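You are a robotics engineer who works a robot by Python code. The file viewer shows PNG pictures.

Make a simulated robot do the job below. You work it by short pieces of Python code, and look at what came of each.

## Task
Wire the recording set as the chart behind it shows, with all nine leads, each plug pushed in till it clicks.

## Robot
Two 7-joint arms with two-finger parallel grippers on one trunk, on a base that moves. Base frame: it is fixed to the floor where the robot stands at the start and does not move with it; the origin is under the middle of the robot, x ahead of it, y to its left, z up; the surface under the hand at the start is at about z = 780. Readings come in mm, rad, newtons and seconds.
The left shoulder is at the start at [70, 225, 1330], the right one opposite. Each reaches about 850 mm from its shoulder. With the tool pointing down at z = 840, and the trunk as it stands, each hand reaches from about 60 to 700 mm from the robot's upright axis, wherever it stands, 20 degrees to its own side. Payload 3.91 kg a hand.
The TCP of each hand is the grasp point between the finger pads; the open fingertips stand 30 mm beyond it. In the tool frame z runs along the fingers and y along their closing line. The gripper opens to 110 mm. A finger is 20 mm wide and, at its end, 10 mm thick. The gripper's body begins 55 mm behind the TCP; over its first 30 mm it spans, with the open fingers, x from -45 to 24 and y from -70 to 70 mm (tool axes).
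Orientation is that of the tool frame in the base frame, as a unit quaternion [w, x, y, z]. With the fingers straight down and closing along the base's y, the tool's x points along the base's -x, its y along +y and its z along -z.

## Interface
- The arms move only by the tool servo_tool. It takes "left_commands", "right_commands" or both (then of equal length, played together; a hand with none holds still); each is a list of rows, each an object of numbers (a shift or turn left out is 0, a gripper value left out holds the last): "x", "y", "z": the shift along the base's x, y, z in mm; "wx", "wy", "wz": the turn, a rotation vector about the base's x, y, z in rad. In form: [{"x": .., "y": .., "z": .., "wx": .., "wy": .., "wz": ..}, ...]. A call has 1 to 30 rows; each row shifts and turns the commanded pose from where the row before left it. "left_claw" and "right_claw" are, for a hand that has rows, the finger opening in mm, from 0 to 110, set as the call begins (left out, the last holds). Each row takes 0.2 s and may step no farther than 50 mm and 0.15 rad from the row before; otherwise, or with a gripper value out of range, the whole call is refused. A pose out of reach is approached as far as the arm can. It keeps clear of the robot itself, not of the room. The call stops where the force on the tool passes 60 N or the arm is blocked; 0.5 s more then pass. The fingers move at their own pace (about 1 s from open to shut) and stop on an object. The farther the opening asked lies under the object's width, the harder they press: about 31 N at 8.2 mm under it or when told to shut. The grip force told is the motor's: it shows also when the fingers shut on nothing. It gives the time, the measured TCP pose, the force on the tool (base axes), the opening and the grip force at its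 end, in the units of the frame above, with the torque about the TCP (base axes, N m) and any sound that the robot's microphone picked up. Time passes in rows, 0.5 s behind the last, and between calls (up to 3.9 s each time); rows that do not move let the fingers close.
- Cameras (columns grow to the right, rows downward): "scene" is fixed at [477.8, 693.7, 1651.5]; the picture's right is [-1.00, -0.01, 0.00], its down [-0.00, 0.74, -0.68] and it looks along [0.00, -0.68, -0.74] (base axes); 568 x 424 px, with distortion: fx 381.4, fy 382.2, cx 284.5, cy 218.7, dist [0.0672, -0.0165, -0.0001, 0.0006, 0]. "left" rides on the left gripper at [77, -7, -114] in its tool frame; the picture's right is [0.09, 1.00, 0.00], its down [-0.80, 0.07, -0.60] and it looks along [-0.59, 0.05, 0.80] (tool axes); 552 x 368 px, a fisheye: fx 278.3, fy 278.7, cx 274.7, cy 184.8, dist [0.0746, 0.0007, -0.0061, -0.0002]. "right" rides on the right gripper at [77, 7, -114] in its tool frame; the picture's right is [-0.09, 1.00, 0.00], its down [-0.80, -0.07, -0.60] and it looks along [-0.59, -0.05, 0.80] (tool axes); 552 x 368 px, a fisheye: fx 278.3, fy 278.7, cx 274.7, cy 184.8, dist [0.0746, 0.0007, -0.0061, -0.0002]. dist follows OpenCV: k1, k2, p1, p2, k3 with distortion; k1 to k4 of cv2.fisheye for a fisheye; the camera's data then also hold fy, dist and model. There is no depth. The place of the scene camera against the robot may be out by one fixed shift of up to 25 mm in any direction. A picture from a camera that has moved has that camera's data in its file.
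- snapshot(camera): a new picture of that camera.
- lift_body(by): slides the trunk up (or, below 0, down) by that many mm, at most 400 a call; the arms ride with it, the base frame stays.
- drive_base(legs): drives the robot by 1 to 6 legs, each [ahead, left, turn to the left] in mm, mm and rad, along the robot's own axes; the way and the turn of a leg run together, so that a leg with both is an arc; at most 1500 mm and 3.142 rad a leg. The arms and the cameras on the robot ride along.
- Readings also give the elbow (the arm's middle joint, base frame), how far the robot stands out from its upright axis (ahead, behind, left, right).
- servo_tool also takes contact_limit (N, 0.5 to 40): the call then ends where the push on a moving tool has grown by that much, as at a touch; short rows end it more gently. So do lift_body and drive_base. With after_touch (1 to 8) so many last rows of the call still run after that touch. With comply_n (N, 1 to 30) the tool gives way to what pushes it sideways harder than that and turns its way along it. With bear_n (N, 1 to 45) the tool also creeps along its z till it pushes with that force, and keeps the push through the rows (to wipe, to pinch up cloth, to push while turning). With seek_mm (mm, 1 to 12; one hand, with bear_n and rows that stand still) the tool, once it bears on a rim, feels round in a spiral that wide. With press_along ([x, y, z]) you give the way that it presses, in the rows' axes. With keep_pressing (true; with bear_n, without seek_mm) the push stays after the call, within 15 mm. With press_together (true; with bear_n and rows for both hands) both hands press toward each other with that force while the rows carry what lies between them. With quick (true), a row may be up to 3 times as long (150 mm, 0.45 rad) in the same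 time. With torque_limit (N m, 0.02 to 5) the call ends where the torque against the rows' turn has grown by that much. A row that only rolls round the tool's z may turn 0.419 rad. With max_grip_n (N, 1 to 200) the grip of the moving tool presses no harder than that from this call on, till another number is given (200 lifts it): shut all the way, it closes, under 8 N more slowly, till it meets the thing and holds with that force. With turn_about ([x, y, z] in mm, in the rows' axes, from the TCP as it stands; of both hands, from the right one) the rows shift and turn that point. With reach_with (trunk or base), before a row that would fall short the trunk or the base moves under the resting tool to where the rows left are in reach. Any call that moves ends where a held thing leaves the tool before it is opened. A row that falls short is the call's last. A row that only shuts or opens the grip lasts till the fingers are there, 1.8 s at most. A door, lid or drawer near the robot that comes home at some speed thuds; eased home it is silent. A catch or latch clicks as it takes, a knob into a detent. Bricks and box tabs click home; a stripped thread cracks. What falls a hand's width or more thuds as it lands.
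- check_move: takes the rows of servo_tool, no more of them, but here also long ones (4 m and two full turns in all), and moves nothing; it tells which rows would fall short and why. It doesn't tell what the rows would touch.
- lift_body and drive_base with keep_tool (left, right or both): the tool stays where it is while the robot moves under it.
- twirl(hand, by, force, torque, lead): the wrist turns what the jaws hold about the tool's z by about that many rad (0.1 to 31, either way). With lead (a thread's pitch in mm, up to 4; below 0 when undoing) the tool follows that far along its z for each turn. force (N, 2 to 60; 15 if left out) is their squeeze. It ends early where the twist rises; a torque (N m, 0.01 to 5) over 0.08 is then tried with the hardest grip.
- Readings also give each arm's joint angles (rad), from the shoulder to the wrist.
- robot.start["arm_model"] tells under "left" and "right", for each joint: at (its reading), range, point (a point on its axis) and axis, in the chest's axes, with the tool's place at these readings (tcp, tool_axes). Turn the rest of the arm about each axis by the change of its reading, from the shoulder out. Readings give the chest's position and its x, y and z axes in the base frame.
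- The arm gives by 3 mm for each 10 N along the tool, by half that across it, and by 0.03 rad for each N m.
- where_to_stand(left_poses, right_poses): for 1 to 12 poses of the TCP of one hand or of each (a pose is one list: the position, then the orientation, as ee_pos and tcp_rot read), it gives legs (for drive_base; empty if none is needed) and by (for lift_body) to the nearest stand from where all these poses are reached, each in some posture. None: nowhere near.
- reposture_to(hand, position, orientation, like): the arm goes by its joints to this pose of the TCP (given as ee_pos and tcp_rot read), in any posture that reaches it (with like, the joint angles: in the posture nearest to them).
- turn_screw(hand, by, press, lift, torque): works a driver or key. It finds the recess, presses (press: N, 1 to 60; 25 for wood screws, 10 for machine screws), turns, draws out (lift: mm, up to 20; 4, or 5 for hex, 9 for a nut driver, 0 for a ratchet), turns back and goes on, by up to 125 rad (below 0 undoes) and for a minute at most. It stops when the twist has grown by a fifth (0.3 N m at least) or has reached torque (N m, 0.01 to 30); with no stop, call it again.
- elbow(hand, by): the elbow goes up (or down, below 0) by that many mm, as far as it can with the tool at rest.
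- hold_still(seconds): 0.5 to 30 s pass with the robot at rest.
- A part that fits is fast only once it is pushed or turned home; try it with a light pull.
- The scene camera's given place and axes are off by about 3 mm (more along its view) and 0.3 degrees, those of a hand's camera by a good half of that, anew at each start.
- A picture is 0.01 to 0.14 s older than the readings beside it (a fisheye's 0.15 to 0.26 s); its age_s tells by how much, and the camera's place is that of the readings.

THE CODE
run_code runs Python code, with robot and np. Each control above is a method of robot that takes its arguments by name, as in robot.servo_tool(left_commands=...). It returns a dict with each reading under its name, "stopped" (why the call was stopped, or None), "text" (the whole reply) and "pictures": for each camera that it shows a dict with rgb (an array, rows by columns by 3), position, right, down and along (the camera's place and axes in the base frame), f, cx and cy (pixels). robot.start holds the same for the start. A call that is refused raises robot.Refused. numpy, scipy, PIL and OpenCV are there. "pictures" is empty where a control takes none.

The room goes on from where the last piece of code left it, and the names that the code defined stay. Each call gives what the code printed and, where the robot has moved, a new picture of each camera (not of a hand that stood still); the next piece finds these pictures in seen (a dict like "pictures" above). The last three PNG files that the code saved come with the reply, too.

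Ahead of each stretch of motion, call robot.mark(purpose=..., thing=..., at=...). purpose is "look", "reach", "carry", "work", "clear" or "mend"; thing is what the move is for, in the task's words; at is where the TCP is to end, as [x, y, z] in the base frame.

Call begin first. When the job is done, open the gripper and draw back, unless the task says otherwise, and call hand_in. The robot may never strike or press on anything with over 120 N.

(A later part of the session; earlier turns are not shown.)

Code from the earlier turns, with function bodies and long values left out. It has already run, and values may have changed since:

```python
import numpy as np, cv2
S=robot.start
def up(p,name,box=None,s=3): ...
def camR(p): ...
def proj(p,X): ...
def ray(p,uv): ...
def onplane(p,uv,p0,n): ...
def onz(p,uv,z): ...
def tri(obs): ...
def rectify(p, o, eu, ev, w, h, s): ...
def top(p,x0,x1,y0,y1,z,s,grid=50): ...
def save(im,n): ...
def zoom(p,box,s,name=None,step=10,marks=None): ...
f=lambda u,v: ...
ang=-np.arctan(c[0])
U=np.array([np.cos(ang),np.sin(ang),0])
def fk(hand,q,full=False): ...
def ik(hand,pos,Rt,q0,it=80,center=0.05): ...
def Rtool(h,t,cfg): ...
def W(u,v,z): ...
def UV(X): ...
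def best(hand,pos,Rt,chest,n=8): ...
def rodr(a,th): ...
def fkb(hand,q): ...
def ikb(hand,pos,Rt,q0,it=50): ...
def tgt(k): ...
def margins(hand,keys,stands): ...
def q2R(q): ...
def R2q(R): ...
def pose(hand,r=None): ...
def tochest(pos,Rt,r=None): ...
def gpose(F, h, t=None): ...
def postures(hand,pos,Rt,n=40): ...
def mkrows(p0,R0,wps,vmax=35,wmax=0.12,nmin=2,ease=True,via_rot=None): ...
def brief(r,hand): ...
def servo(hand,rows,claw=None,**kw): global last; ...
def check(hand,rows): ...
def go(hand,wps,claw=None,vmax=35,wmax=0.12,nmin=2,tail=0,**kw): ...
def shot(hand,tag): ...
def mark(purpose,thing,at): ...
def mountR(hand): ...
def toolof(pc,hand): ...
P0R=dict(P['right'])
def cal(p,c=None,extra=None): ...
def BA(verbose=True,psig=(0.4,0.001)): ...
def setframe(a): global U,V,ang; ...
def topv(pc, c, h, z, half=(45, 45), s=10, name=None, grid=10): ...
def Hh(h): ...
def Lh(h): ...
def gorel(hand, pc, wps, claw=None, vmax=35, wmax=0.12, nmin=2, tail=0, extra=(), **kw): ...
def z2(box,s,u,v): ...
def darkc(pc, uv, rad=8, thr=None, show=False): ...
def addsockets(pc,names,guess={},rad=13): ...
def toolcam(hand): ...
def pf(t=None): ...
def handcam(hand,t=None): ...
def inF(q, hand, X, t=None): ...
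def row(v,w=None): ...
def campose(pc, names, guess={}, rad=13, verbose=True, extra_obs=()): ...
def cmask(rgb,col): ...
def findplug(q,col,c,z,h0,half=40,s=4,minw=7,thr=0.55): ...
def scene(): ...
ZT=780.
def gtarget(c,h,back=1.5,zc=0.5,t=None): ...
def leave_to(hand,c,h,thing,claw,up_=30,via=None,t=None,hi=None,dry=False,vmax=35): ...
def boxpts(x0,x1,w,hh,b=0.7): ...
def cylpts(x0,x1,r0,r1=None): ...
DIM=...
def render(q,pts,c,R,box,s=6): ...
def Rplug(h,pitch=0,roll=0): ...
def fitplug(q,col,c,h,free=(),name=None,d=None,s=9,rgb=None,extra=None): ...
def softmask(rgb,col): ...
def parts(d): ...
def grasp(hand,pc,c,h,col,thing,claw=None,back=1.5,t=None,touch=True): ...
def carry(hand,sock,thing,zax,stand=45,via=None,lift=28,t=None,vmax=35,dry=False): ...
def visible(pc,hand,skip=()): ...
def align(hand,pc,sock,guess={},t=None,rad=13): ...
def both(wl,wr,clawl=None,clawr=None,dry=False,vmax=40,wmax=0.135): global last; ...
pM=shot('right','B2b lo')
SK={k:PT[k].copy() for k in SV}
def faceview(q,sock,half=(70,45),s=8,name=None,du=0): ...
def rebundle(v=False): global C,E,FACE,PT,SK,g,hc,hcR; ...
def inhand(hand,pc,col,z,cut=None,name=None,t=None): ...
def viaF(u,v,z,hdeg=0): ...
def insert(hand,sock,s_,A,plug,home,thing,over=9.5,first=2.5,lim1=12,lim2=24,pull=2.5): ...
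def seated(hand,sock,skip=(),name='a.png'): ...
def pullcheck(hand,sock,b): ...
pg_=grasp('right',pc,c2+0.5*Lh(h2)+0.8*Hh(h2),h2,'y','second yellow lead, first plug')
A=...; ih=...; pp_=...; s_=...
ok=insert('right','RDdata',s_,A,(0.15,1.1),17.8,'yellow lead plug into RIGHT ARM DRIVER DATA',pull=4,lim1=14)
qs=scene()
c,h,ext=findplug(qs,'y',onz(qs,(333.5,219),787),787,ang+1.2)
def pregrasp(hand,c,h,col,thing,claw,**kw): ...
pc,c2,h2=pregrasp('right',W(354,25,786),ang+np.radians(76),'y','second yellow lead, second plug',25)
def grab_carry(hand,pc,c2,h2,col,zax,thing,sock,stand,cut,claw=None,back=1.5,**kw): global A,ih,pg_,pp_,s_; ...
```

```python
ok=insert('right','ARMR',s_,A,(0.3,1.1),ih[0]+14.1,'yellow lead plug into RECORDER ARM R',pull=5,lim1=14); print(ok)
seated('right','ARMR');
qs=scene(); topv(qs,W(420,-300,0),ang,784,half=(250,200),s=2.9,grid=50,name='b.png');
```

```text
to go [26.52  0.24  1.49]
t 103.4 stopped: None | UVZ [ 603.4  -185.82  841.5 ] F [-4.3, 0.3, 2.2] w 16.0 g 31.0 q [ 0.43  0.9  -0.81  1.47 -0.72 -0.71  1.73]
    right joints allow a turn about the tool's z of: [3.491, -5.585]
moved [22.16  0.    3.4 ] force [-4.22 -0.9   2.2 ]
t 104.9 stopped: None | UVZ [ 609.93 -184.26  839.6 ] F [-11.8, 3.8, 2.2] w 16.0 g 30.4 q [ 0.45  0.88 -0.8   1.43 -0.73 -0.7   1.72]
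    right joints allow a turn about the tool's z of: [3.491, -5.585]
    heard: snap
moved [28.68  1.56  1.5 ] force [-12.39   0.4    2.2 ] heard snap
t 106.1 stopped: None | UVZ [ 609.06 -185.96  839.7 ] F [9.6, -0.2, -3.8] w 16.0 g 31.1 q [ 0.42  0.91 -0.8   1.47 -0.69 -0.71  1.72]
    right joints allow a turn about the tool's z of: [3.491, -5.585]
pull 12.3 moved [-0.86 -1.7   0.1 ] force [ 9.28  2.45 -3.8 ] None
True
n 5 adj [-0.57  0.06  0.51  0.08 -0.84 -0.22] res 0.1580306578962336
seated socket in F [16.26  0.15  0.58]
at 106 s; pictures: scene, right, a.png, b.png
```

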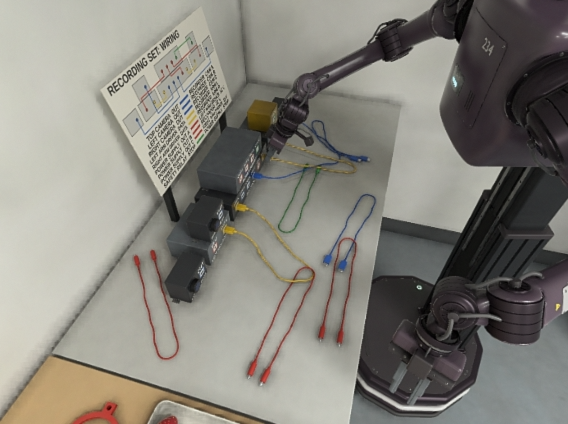

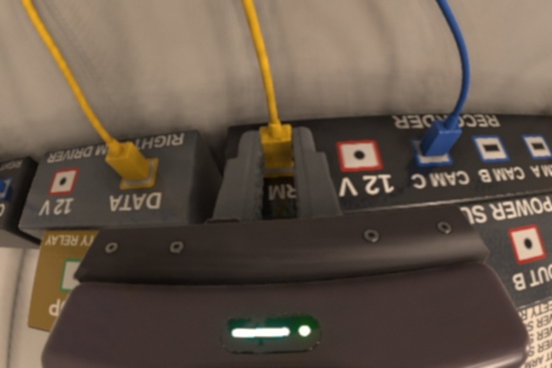

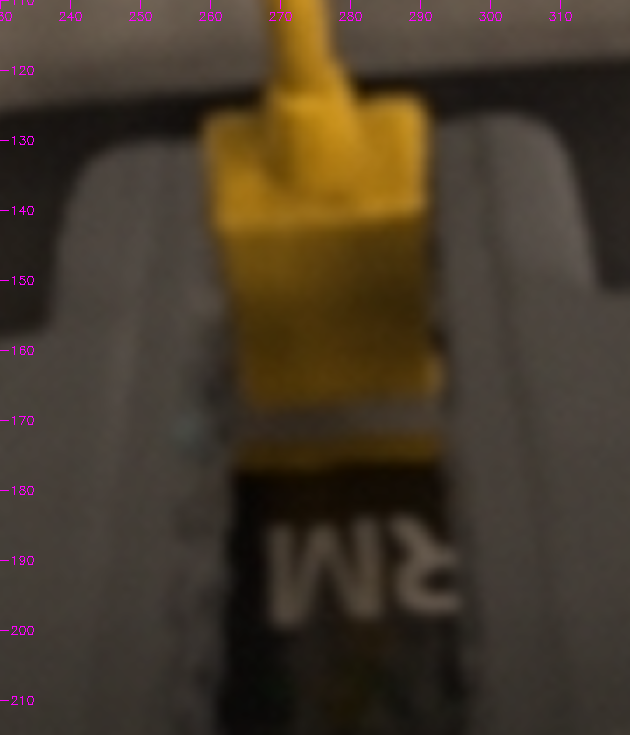

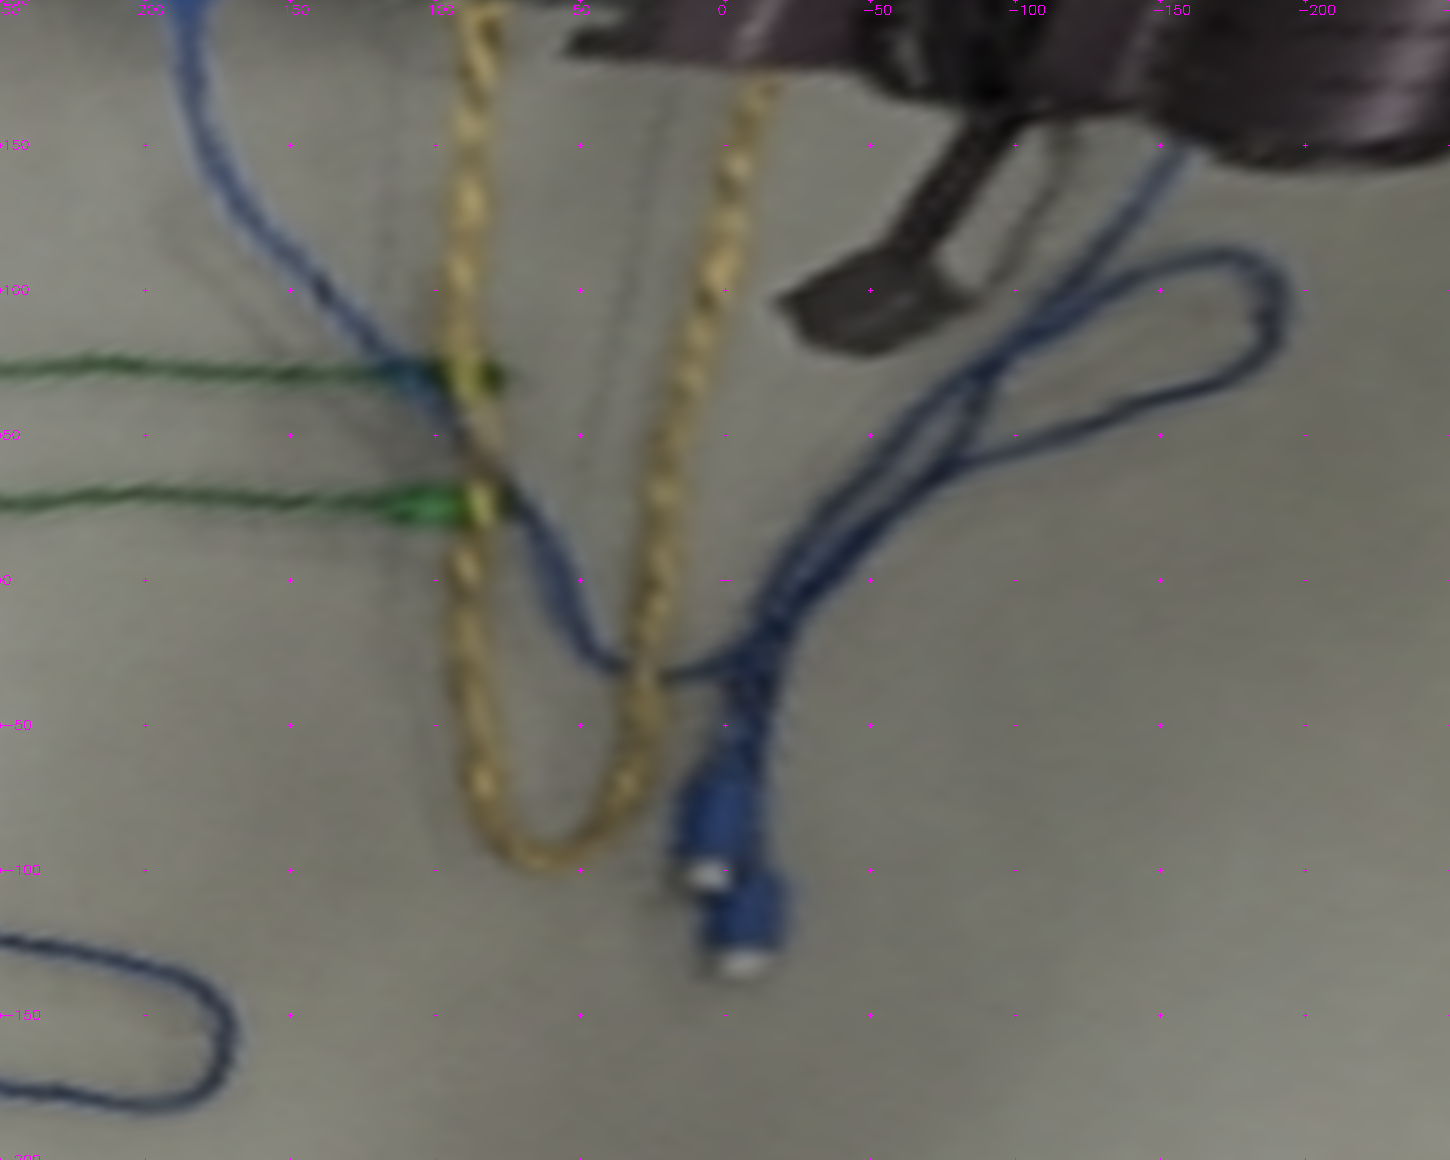

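```python
COMP={'left':0.46,'right':0.6}
def insert(hand,sock,s_,A,plug,home,thing,over=9.5,first=2.5,lim1=14,lim2=24):
    D=A.T@(s_-np.array([home,plug[0],plug[1]])); dU=D@U; lat=D-dU*U; print('to go',UV(D))
    pst=pose(hand)[0]; mark('work',thing,pst+D)
    rest=dU-first-10; n=int(np.ceil(rest/3.5))
    r=servo(hand,[row(5*U+lat),row(5*U)]+[row(rest/n*U)]*n,contact_limit=lim1)
    mv=UV(pose(hand)[0]-pst); print('moved',mv,'force',UV(r[hand+'_force']))
    if r['stopped'] and mv[0]<dU-5.5: print('BLOCKED'); return False
    if not r['stopped'] and r[hand+'_force']@U<-8 and mv[0]<dU-7: print('BLOCKED?'); return False
    rem=dU+over-(mv[0] if r['stopped'] else dU-first); heard=r.get('heard')
    return pushhome(hand,sock,rem,lim2,heard)
def pushhome(hand,sock,rem,lim2=24,heard=None):
    pst=pose(hand)[0]
    for k in range(3):
        n=int(np.ceil(rem/2.4)); r=servo(hand,[row(rem/n*U)]*n,contact_limit=lim2); fU=r[hand+'_force']@U; mv=UV(pose(hand)[0]-pst)
        heard=heard or r.get('heard'); print('moved',mv,'force',UV(r[hand+'_force']),'heard',r.get('heard'))
        if heard or r['stopped'] or fU<-20: break
        rem=3
    if not heard: print('NO CLICK'); return False
    return pullcheck(hand,sock,(max(0,-fU)+4)*COMP[hand])
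c=W(305,-305,784.5); h=ang+np.radians(177)
p,R=gtarget(c,h)
for q,m in postures('right',p-60*R[:,2],R)[:4]: print('  ',q,round(m,2),UV(fk('right',q,True)[2][3]+S['chest position']))
via=[viaF(470,-270,900,60),viaF(370,-310,895,125)]
leave_to('right',c,h,'blue lead for TOP CAMERA, first plug',24,up_=55,via=via,dry=True)
```

```text
[ 1.51 -0.08  2.32  1.78  0.95  0.23  0.25] 0.25 [ 413.32 -105.66 1301.74]
   [ 1.08  1.34 -1.8   1.73 -1.23  0.07 -0.88] 0.24 [ 280.04 -451.53 1286.71]
25 every row is in reach
at 106 s; pictures: scene
```

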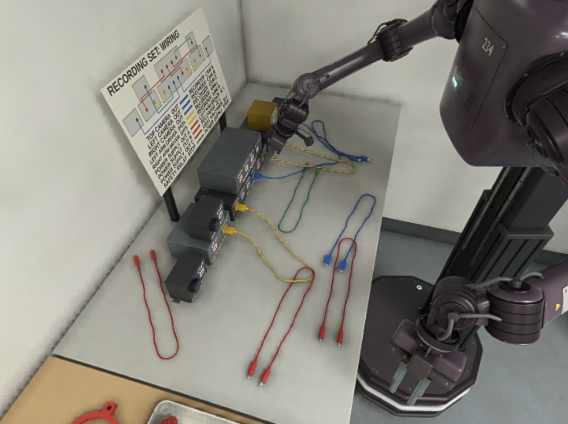

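```python
leave_to('right',c,h,'blue lead for TOP CAMERA, first plug',24,up_=55,via=via)
pc=shot('right','B3 hi'); topv(cal(pc),c,h,789,half=(50,60),s=8,name='a.png'); zoom(pc,(200,0,350,170),6,'b.png',10);
```

```text
25 every row is in reach
t 108.3 stopped: None | UVZ [ 606.89 -184.92  840.4 ] F [0.2, -0.4, 0.0] w 24.3 g 0.1 q [ 0.43  0.89 -0.8   1.46 -0.71 -0.71  1.72]
    right joints allow a turn about the tool's z of: [3.491, -5.585]
t 113.6 stopped: None | UVZ [ 340.63 -309.25  861.6 ] F [-0.8, 1.4, -0.5] w 24.3 g 0.0 q [ 0.26  1.28 -0.81  1.69 -1.44 -0.1  -0.96]
    right joints allow a turn about the tool's z of: [3.84, -2.094]
   miss [-1.74 -2.29 -0.16] [ 4.47  4.66 -4.94]
at 114 s; pictures: scene, right, a.png, b.png
```

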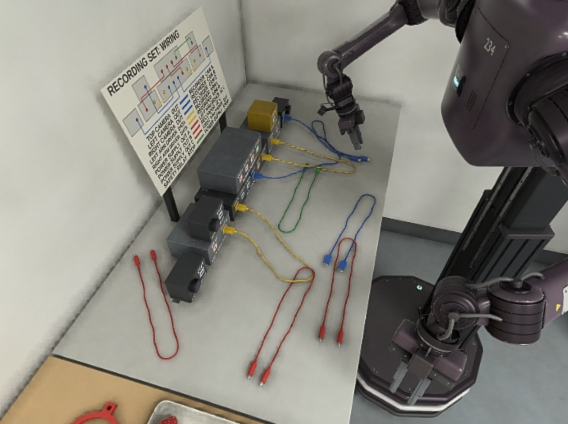

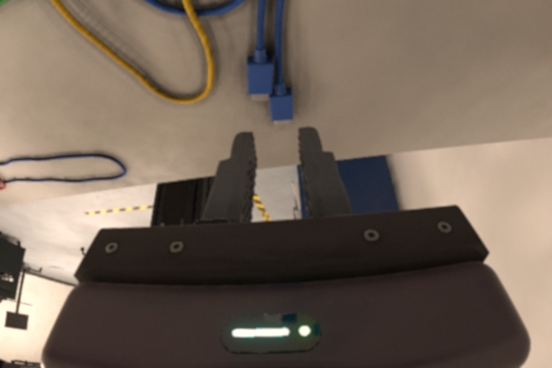

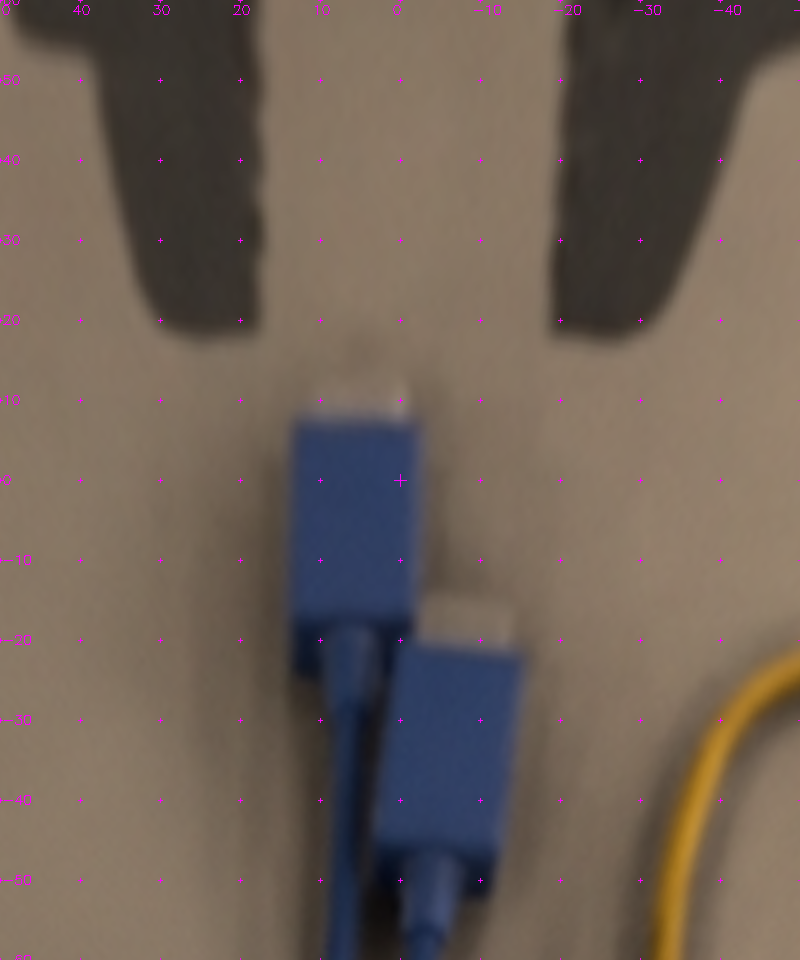

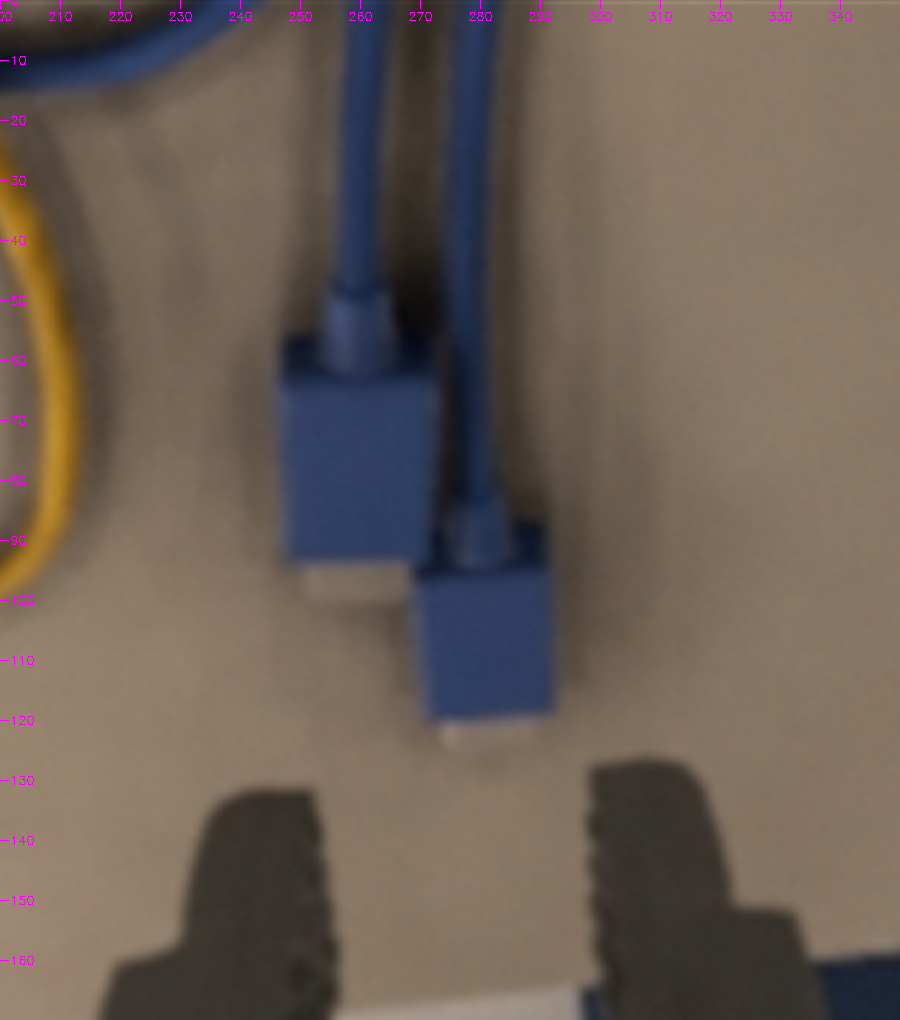

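```python
cb=c-4.6*Hh(h)+5.7*Lh(h); hb=h-np.radians(0.5)
pg,Rg=gtarget(cb,hb,0.5,0); p0,R0=toolof(pc,'right')
wps=[(pg+8.5*Hh(hb)+[0,0,20],Rg),(pg+8*Hh(hb)+[0,0,3.5],Rg),(pg+[0,0,2.5],Rg)]
rows=mkrows(p0,R0,wps,6,0.1)+[{'z':-1.0}]*6; print(len(rows),check('right',rows))
mark('reach','blue lead for TOP CAMERA, first plug',pg)
r=servo('right',rows,23,contact_limit=3); p,R=pose('right'); print('corner z',(p+R@[10,0,30])[2],'miss',UV(p-pg))
pc=shot('right','B3b down'); zoom(pc,(210,70,330,190),8,'b.png',10);
```

```text
18 every row is in reach
t 117.8 stopped: stopped in row 16 (right hand): the force on the tool changed by as much as was asked; the commanded pose now lies on the row's line, as far along as the tool got | UVZ [ 319.61 -310.28  810.9 ] F [0.5, -0.3, 1.5] w 24.3 g 0.1 q [ 0.23  1.22 -0.92  1.6  -1.3  -0.15 -1.02]
    right joints allow a turn about the tool's z of: [4.014, -1.92]
    stopped in row 16 (right hand): the force on the tool changed by as much as was asked; the commanded pose now lies on the row's line, as far along as the tool got
corner z 779.4748526086839 miss [-2.84  1.45 -0.52]
at 118 s; pictures: scene, right, b.png
```

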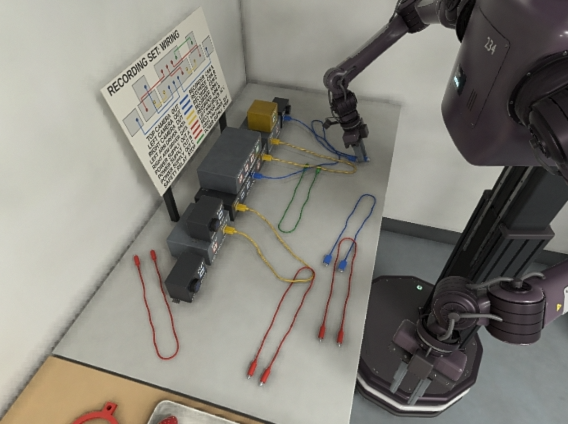

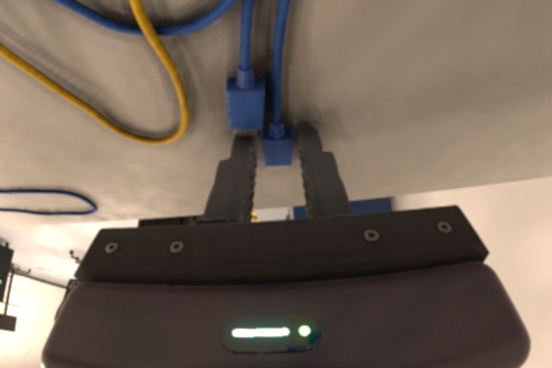

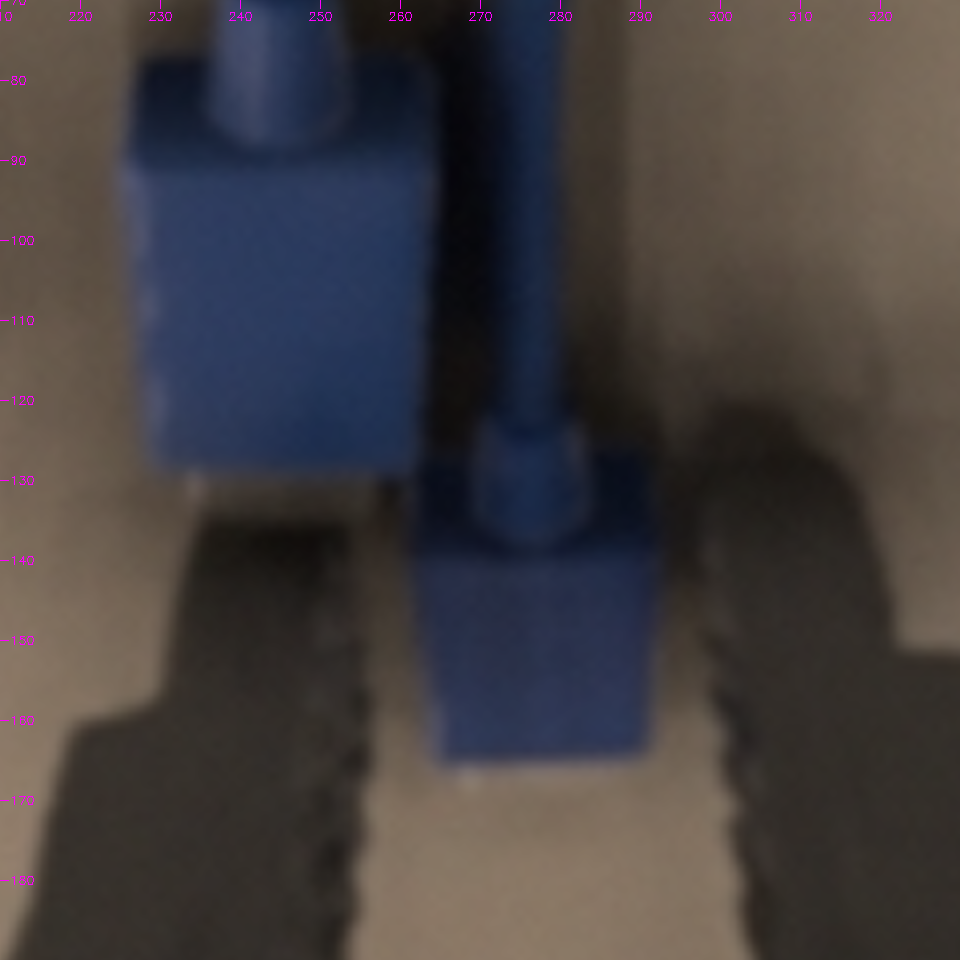

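```python
r=servo('right',[{'z':0.4},{'x':0}],claw=0); pg_=shot('right','B3b grip'); print(pg_['w'])
pp_=None
if abs(pg_['w']-16)<1:
    pp_=carry('right','CAMA','blue lead plug to RECORDER CAM A',-0.4,stand=42,lift=40,via=[viaF(325,-190,865,115),viaF(400,-25,862,55)])
if pp_ is not None:
    save(np.hstack([zoom(pg_,(240,110,310,215),9),zoom(pp_,(240,110,310,215),9,marks=[proj(cal(pp_),SK['CAMA'])])]),'b.png'); s_,A=align('right',pp_,'CAMA'); ih=inhand('right',pp_,'b',-0.4,166)
```

```text
t 118.8 stopped: None | UVZ [ 319.37 -309.83  811.2 ] F [-0.1, 0.1, 0.5] w 16.0 g 30.9 q [ 0.23  1.22 -0.92  1.6  -1.3  -0.15 -1.02]
    right joints allow a turn about the tool's z of: [4.014, -1.92]
16.0
26 every row is in reach
t 124.6 stopped: None | UVZ [582.43  14.14 840.1 ] F [0.1, 0.6, -0.8] w 16.0 g 31.0 q [ 0.47  0.41 -0.78  1.35 -0.58 -1.11  1.57]
    right joints allow a turn about the tool's z of: [3.142, -6.109]
   miss [-1.12 -0.02 -0.64] [-2.13  3.02  2.96]
n 4 adj [ 0.6  -0.09  1.22  3.09 -5.59  1.05] res 0.35351232426995693
socket in F [42.53  1.08  1.42] direct [42.53  0.83  1.45] False U in F [100.     0.15   0.57] Z in F [ -0.57  -0.33 100.  ]
in hand CAMA pre [ 2.6  0.1 -0.4] 0.4 0.067
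at 125 s; pictures: scene, right, b.png
```

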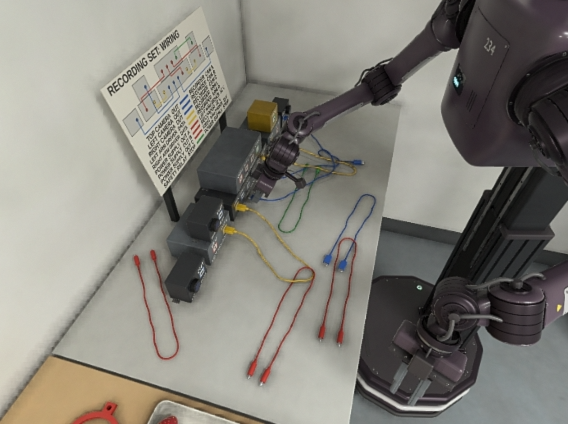

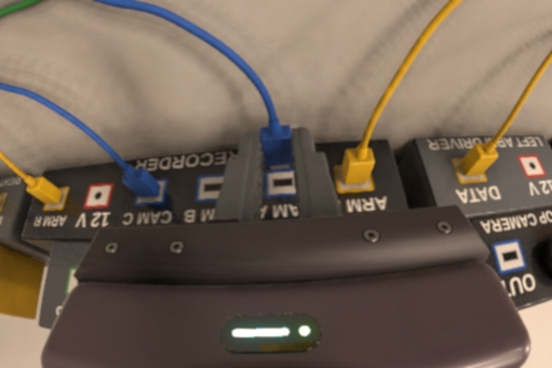

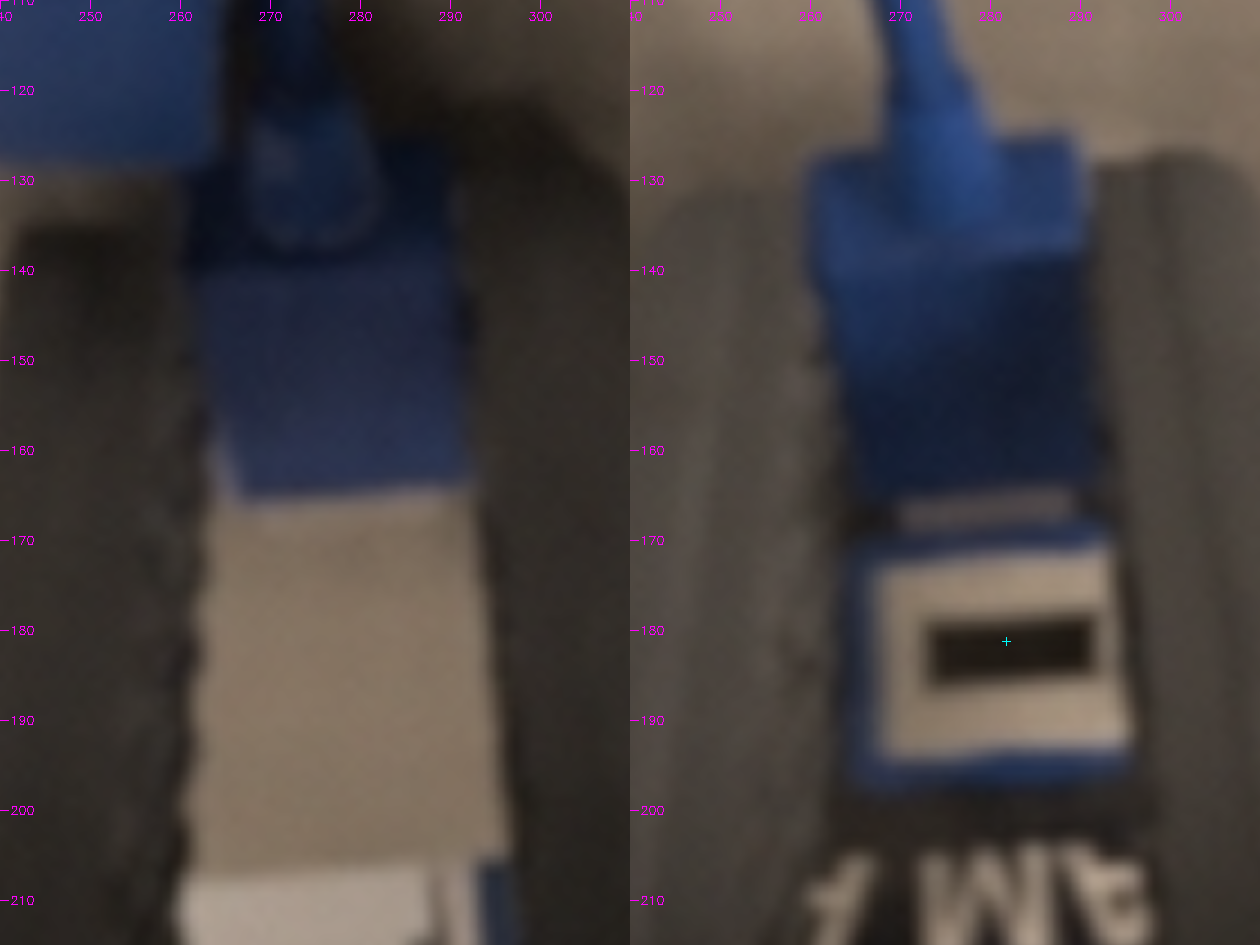

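```python
addsockets(pp_,['CAMA','REC12','LD12','TCAM']); rebundle(); print(UV(SK['TCAM']))
s_,A=align('right',pp_,'CAMA'); ih=inhand('right',pp_,'b',-0.4,166)
ok=insert('right','CAMA',s_,A,(0.2,-0.4),ih[0]+13.4,'blue lead plug into RECORDER CAM A'); print(ok)
seated('right','CAMA');
qs=scene(); topv(qs,W(420,-200,0),ang,784,half=(300,200),s=2.4,grid=50,name='b.png');
```

```text
CAMA [282.11 182.24] 138.171875 False pred diff [0.39 1.04]
REC12 [ 97.82 195.21] 29.984375 False pred diff [0.45 1.01]
LD12 [531.99 165.3 ] 23.328125 False pred diff [2.25 0.39]
TCAM [509.66 255.75] 110.734375 False pred diff [2.85 1.18]
face -15.939442781358785 [638.35 813.1  882.96] camL [-128.87   -6.35   96.13] camR [-126.03    6.02   95.14]
[638.25 167.99 883.  ]
n 4 adj [ 0.15 -0.39  0.49  0.91 -2.88  0.65] res 0.10204860981298225
socket in F [43.27  0.86  0.88] direct [43.27  0.78  0.91] False U in F [100.    -0.02   0.34] Z in F [ -0.34  -0.26 100.  ]
in hand CAMA pre [ 2.59  0.15 -0.4 ] 0.4 0.066
to go [27.28  0.59  1.22]
t 126.4 stopped: None | UVZ [604.77  14.13 841.9 ] F [-6.4, 1.0, -0.4] w 16.0 g 31.0 q [ 0.52  0.37 -0.75  1.25 -0.6  -1.09  1.53]
    right joints allow a turn about the tool's z of: [2.967, -6.109]
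moved [22.33  0.45  1.8 ] force [-6.43 -0.8  -0.4 ]
t 127.8 stopped: None | UVZ [610.86  15.03 840.7 ] F [-20.3, 3.6, 0.7] w 16.0 g 30.5 q [ 0.56  0.35 -0.76  1.2  -0.62 -1.07  1.54]
    right joints allow a turn about the tool's z of: [2.967, -5.934]
    heard: snap
moved [ 6.09  0.91 -1.2 ] force [-20.51  -2.11   0.7 ] heard snap
t 128.9 stopped: None | UVZ [610.29  14.46 841.7 ] F [7.3, -1.1, -5.0] w 16.0 g 30.7 q [ 0.54  0.38 -0.78  1.25 -0.59 -1.08  1.55]
    right joints allow a turn about the tool's z of: [2.967, -6.109]
pull 14.7 moved [-0.56 -0.58  1.  ] force [ 7.32  0.95 -5.  ] None
True
n 4 adj [-1.49  0.16 -0.41 -0.24  1.02  0.12] res 0.21311214903553832
seated socket in F [15.85  0.21 -0.99]
at 129 s; pictures: scene, right, a.png, b.png
```

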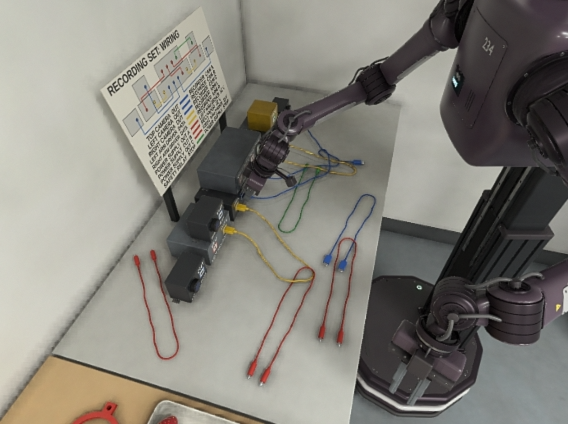

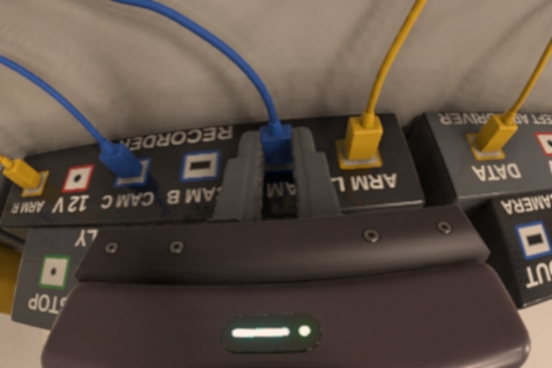

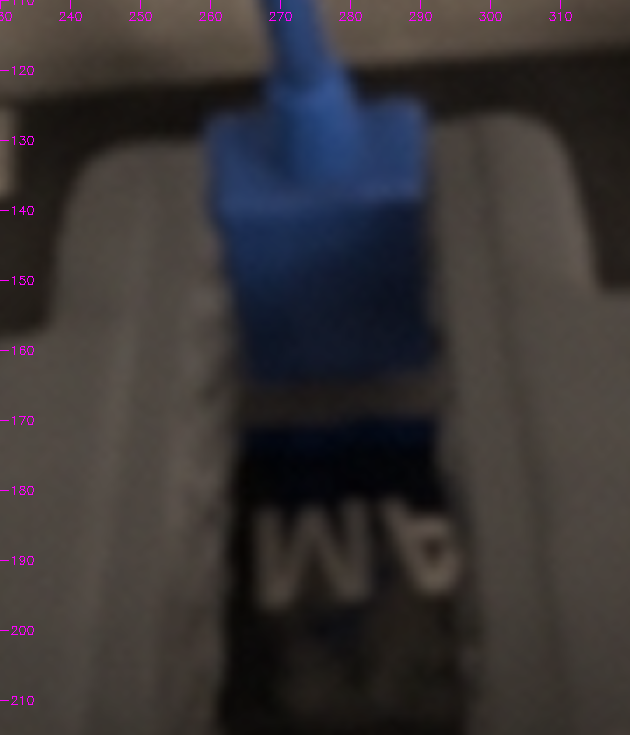

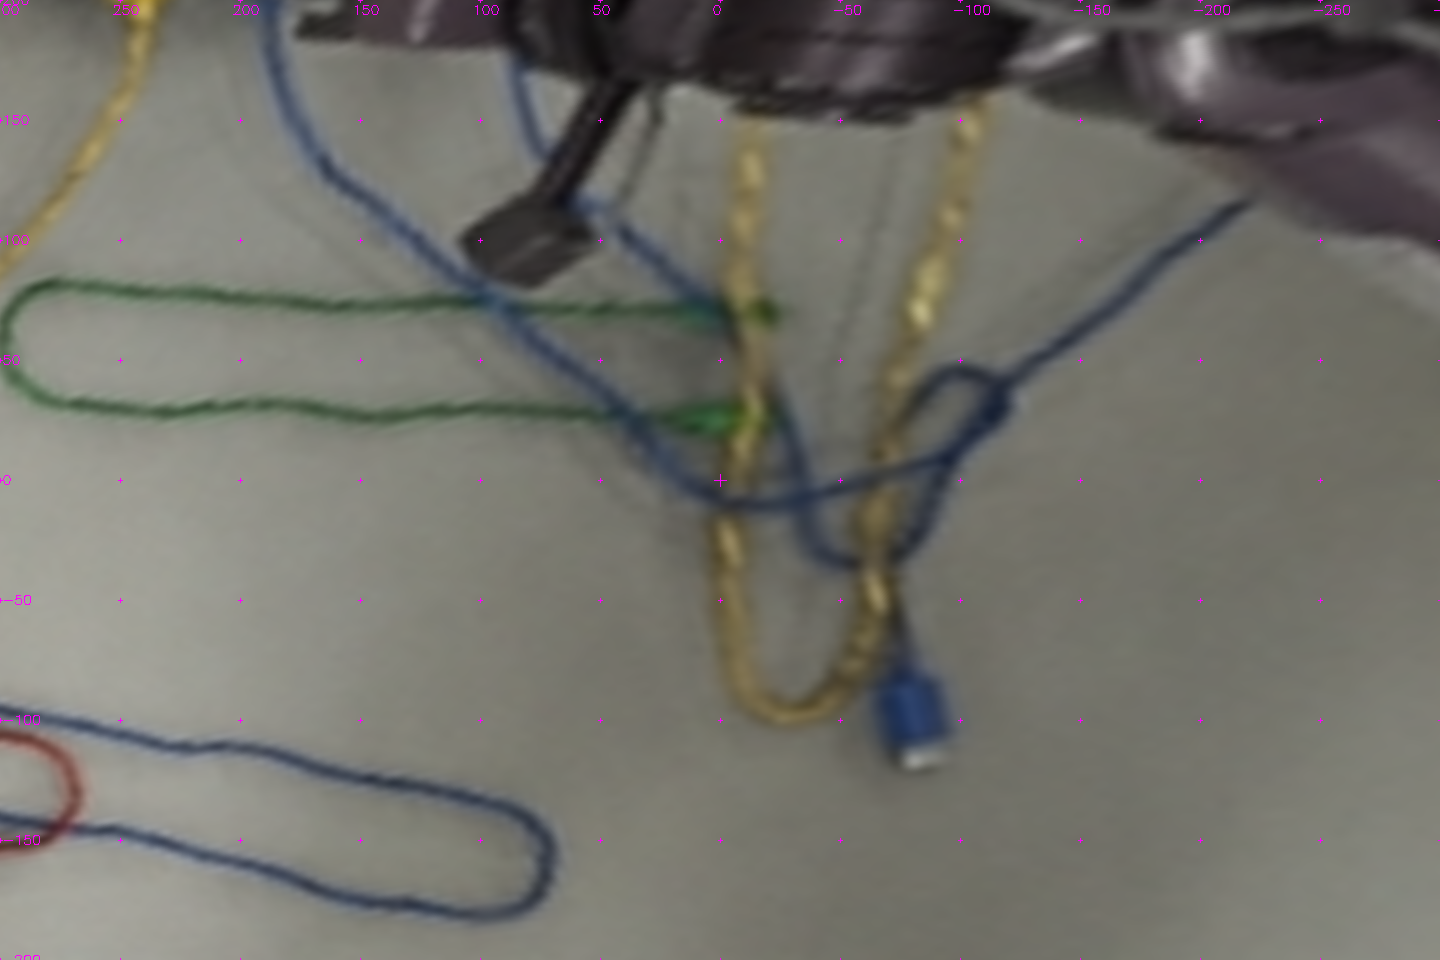

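```python
c=W(445,-199,785.5); h=ang+np.radians(-89)
leave_to('right',c,h,'green lead, first plug',22,up_=65,via=[viaF(510,-70,875,-45)])
pc=shot('right','G hi'); topv(cal(pc),c,h,786,half=(80,90),s=6,name='a.png'); zoom(pc,(130,0,400,190),5,'b.png',10);
```

```text
14 every row is in reach
t 131.2 stopped: None | UVZ [610.28  13.41 840.4 ] F [-0.7, 0.2, -0.4] w 22.0 g 0.0 q [ 0.54  0.38 -0.77  1.24 -0.59 -1.07  1.54]
    right joints allow a turn about the tool's z of: [2.967, -6.109]
t 134.4 stopped: None | UVZ [ 440.86 -157.69  873.1 ] F [0.0, -0.2, -0.3] w 22.0 g 0.1 q [-0.09  0.35 -0.27  1.82 -0.21 -1.87  2.32]
    right joints allow a turn about the tool's z of: [1.396, -1.92]
   miss [-3.42 -0.34  2.27] [-1.15 -3.43 -4.23]
at 134 s; pictures: scene, right, a.png, b.png
```

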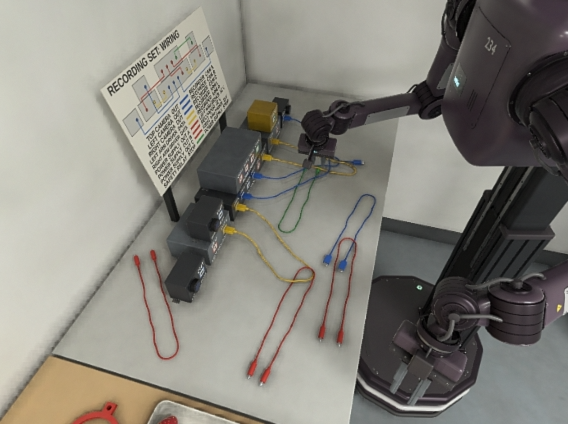

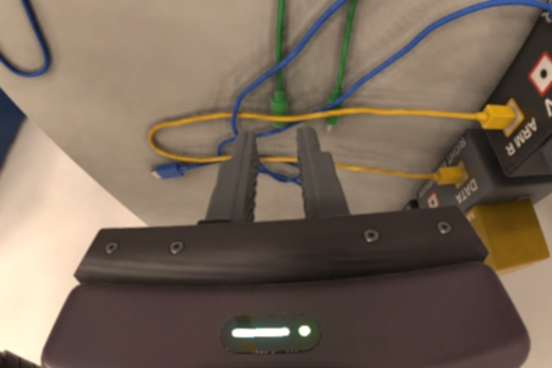

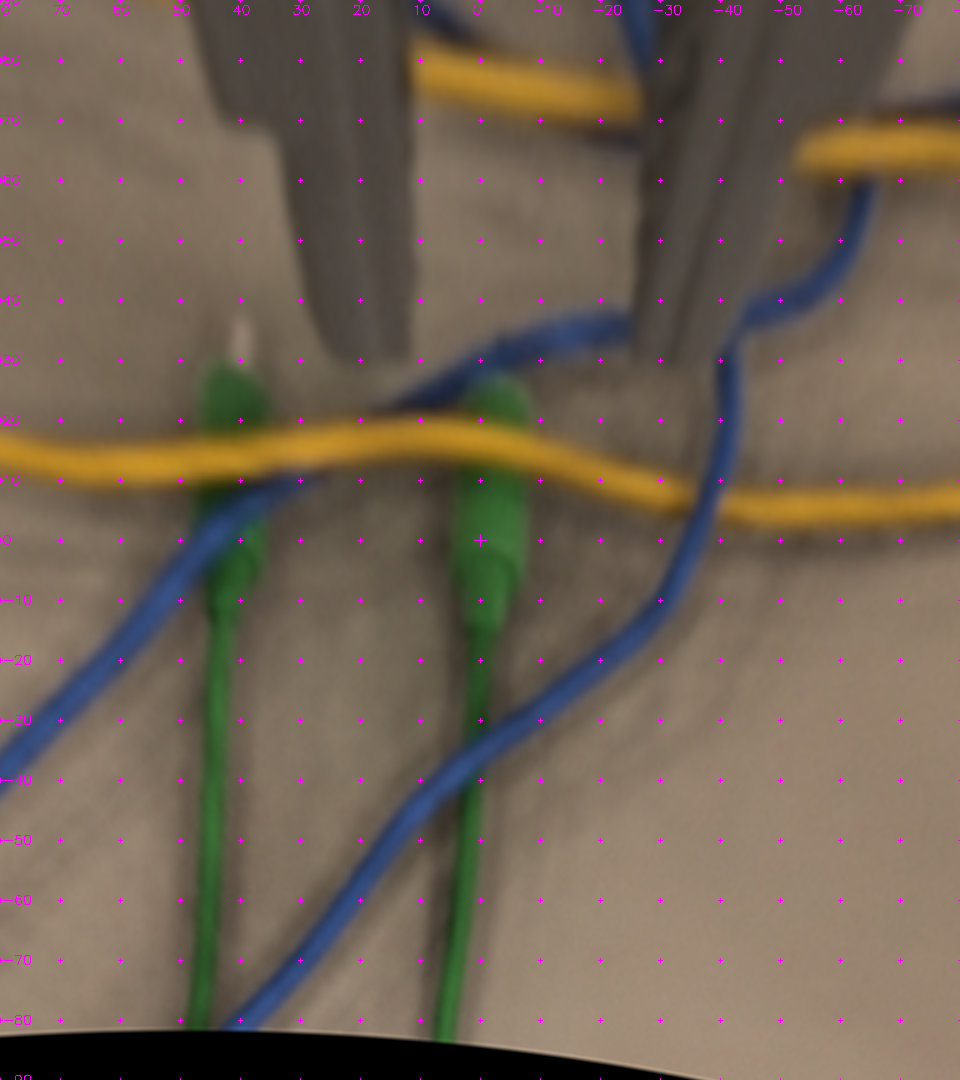

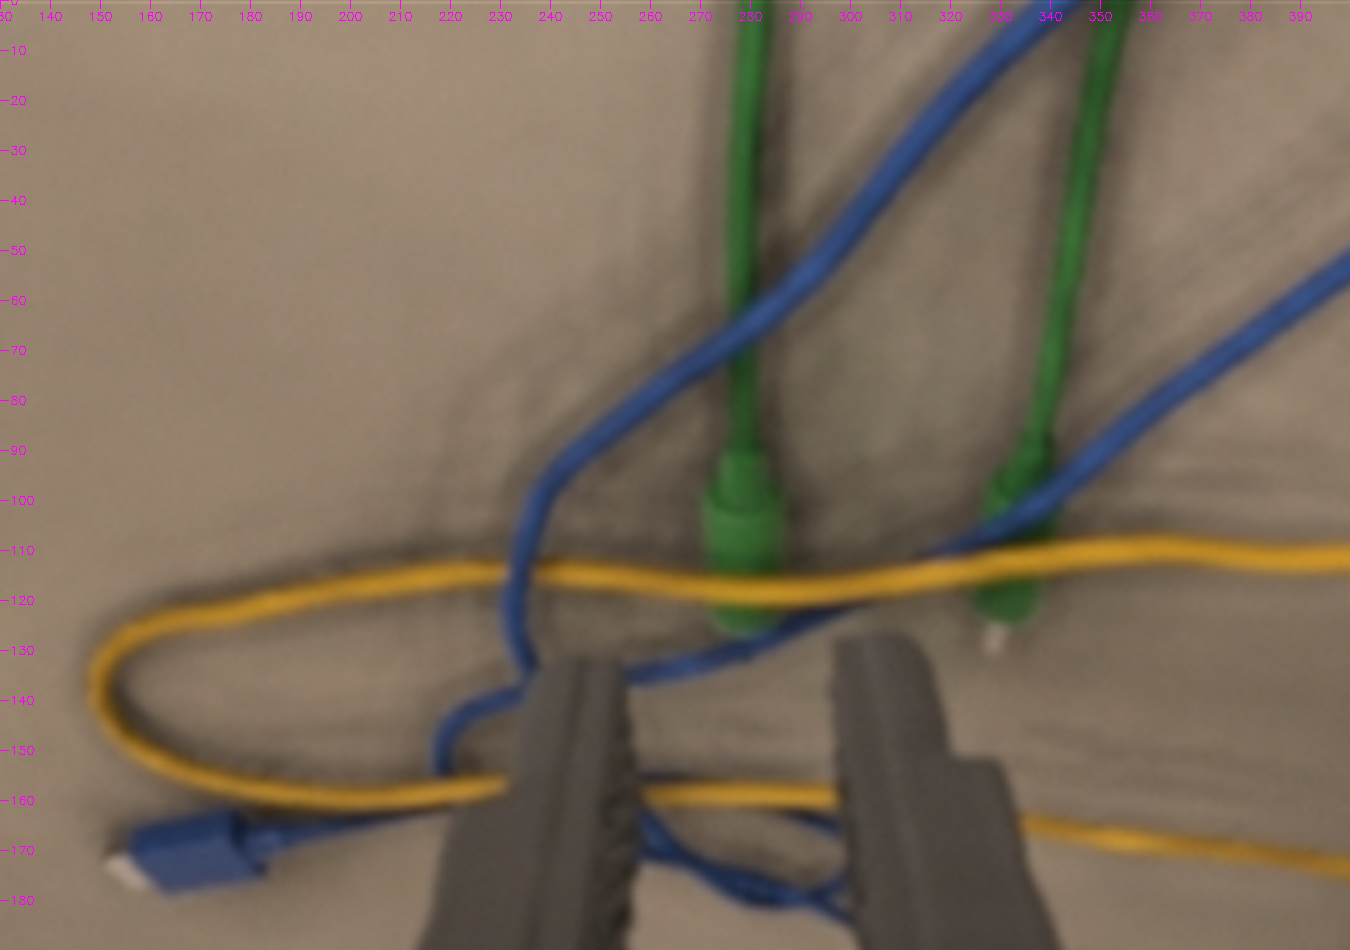

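```python
q=cal(pc)
def loc(X): return np.array([Hh(h)@(X-c),Lh(h)@(X-c),X[2]])
print('front',loc(onz(q,(279,127),791)),'rear',loc(onz(q,(278.5,102.3),791)),'width',loc(onz(q,(270.7,106),785.6)),loc(onz(q,(286.3,106),785.6)),'relief end',loc(onz(q,(278.3,90),783)))
print('Ga front',loc(onz(q,(330.8,125),791)),'nose tip',loc(onz(q,(328.6,130.5),787.5)))
print('yellow',[loc(onz(q,uv,z)) for uv,z in[((279,118.3),793),((260,116),790),((300,117.5),795)]])
print('B3',[loc(onz(q,uv,z)) for uv,z in[((279,66),790),((262,78),791),((250,88),792)]])
o=fitplug(cal(P0R),'g',W(445,-203,785.6),h,free=('l','w'),name='b.png'); print(UV(o[0]),loc(o[0]),np.degrees(o[1]-ang),o[2])
o=fitplug(cal(pM),'g',W(445,-203,785.6),h,free=('l','w'),name='c.png'); print(UV(o[0]),loc(o[0]),np.degrees(o[1]-ang),o[2])
zoom(pc,(255,80,350,140),14,'a.png',5);
```

```text
front [ 21.11  -3.14 791.  ] rear [ -7.11  -1.43 791.  ] width [  1.46  -7.9  785.6 ] [  2.95   4.17 785.6 ] relief end [-12.08  -0.83 783.  ]
Ga front [ 23.46  39.85 791.  ] nose tip [ 34.82  39.36 787.5 ]
yellow [array([  8.34,  -2.3 , 793.  ]), array([  6.99, -17.03, 790.  ]), array([  7.15,  13.96, 795.  ])]
B3 [array([-39.56,   1.4 , 790.  ]), array([-31.58, -10.75, 791.  ]), array([-24.61, -19.99, 792.  ])]
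[ 446.51 -204.43  785.6 ] [  5.45   1.41 785.6 ] -91.44694525544145 {'l': np.float64(30.699653729382064), 'w': np.float64(12.980708257068738), 'h': 11, 'box': False, 'rl': 9, 'rr': 3}
[ 447.15 -203.74  785.6 ] [  4.77   2.07 785.6 ] -91.34956034595183 {'l': np.float64(25.002760247101495), 'w': np.float64(11.65774474702756), 'h': 11, 'box': False, 'rl': 9, 'rr': 3}
at 134 s; pictures: b.png, c.png, a.png
```

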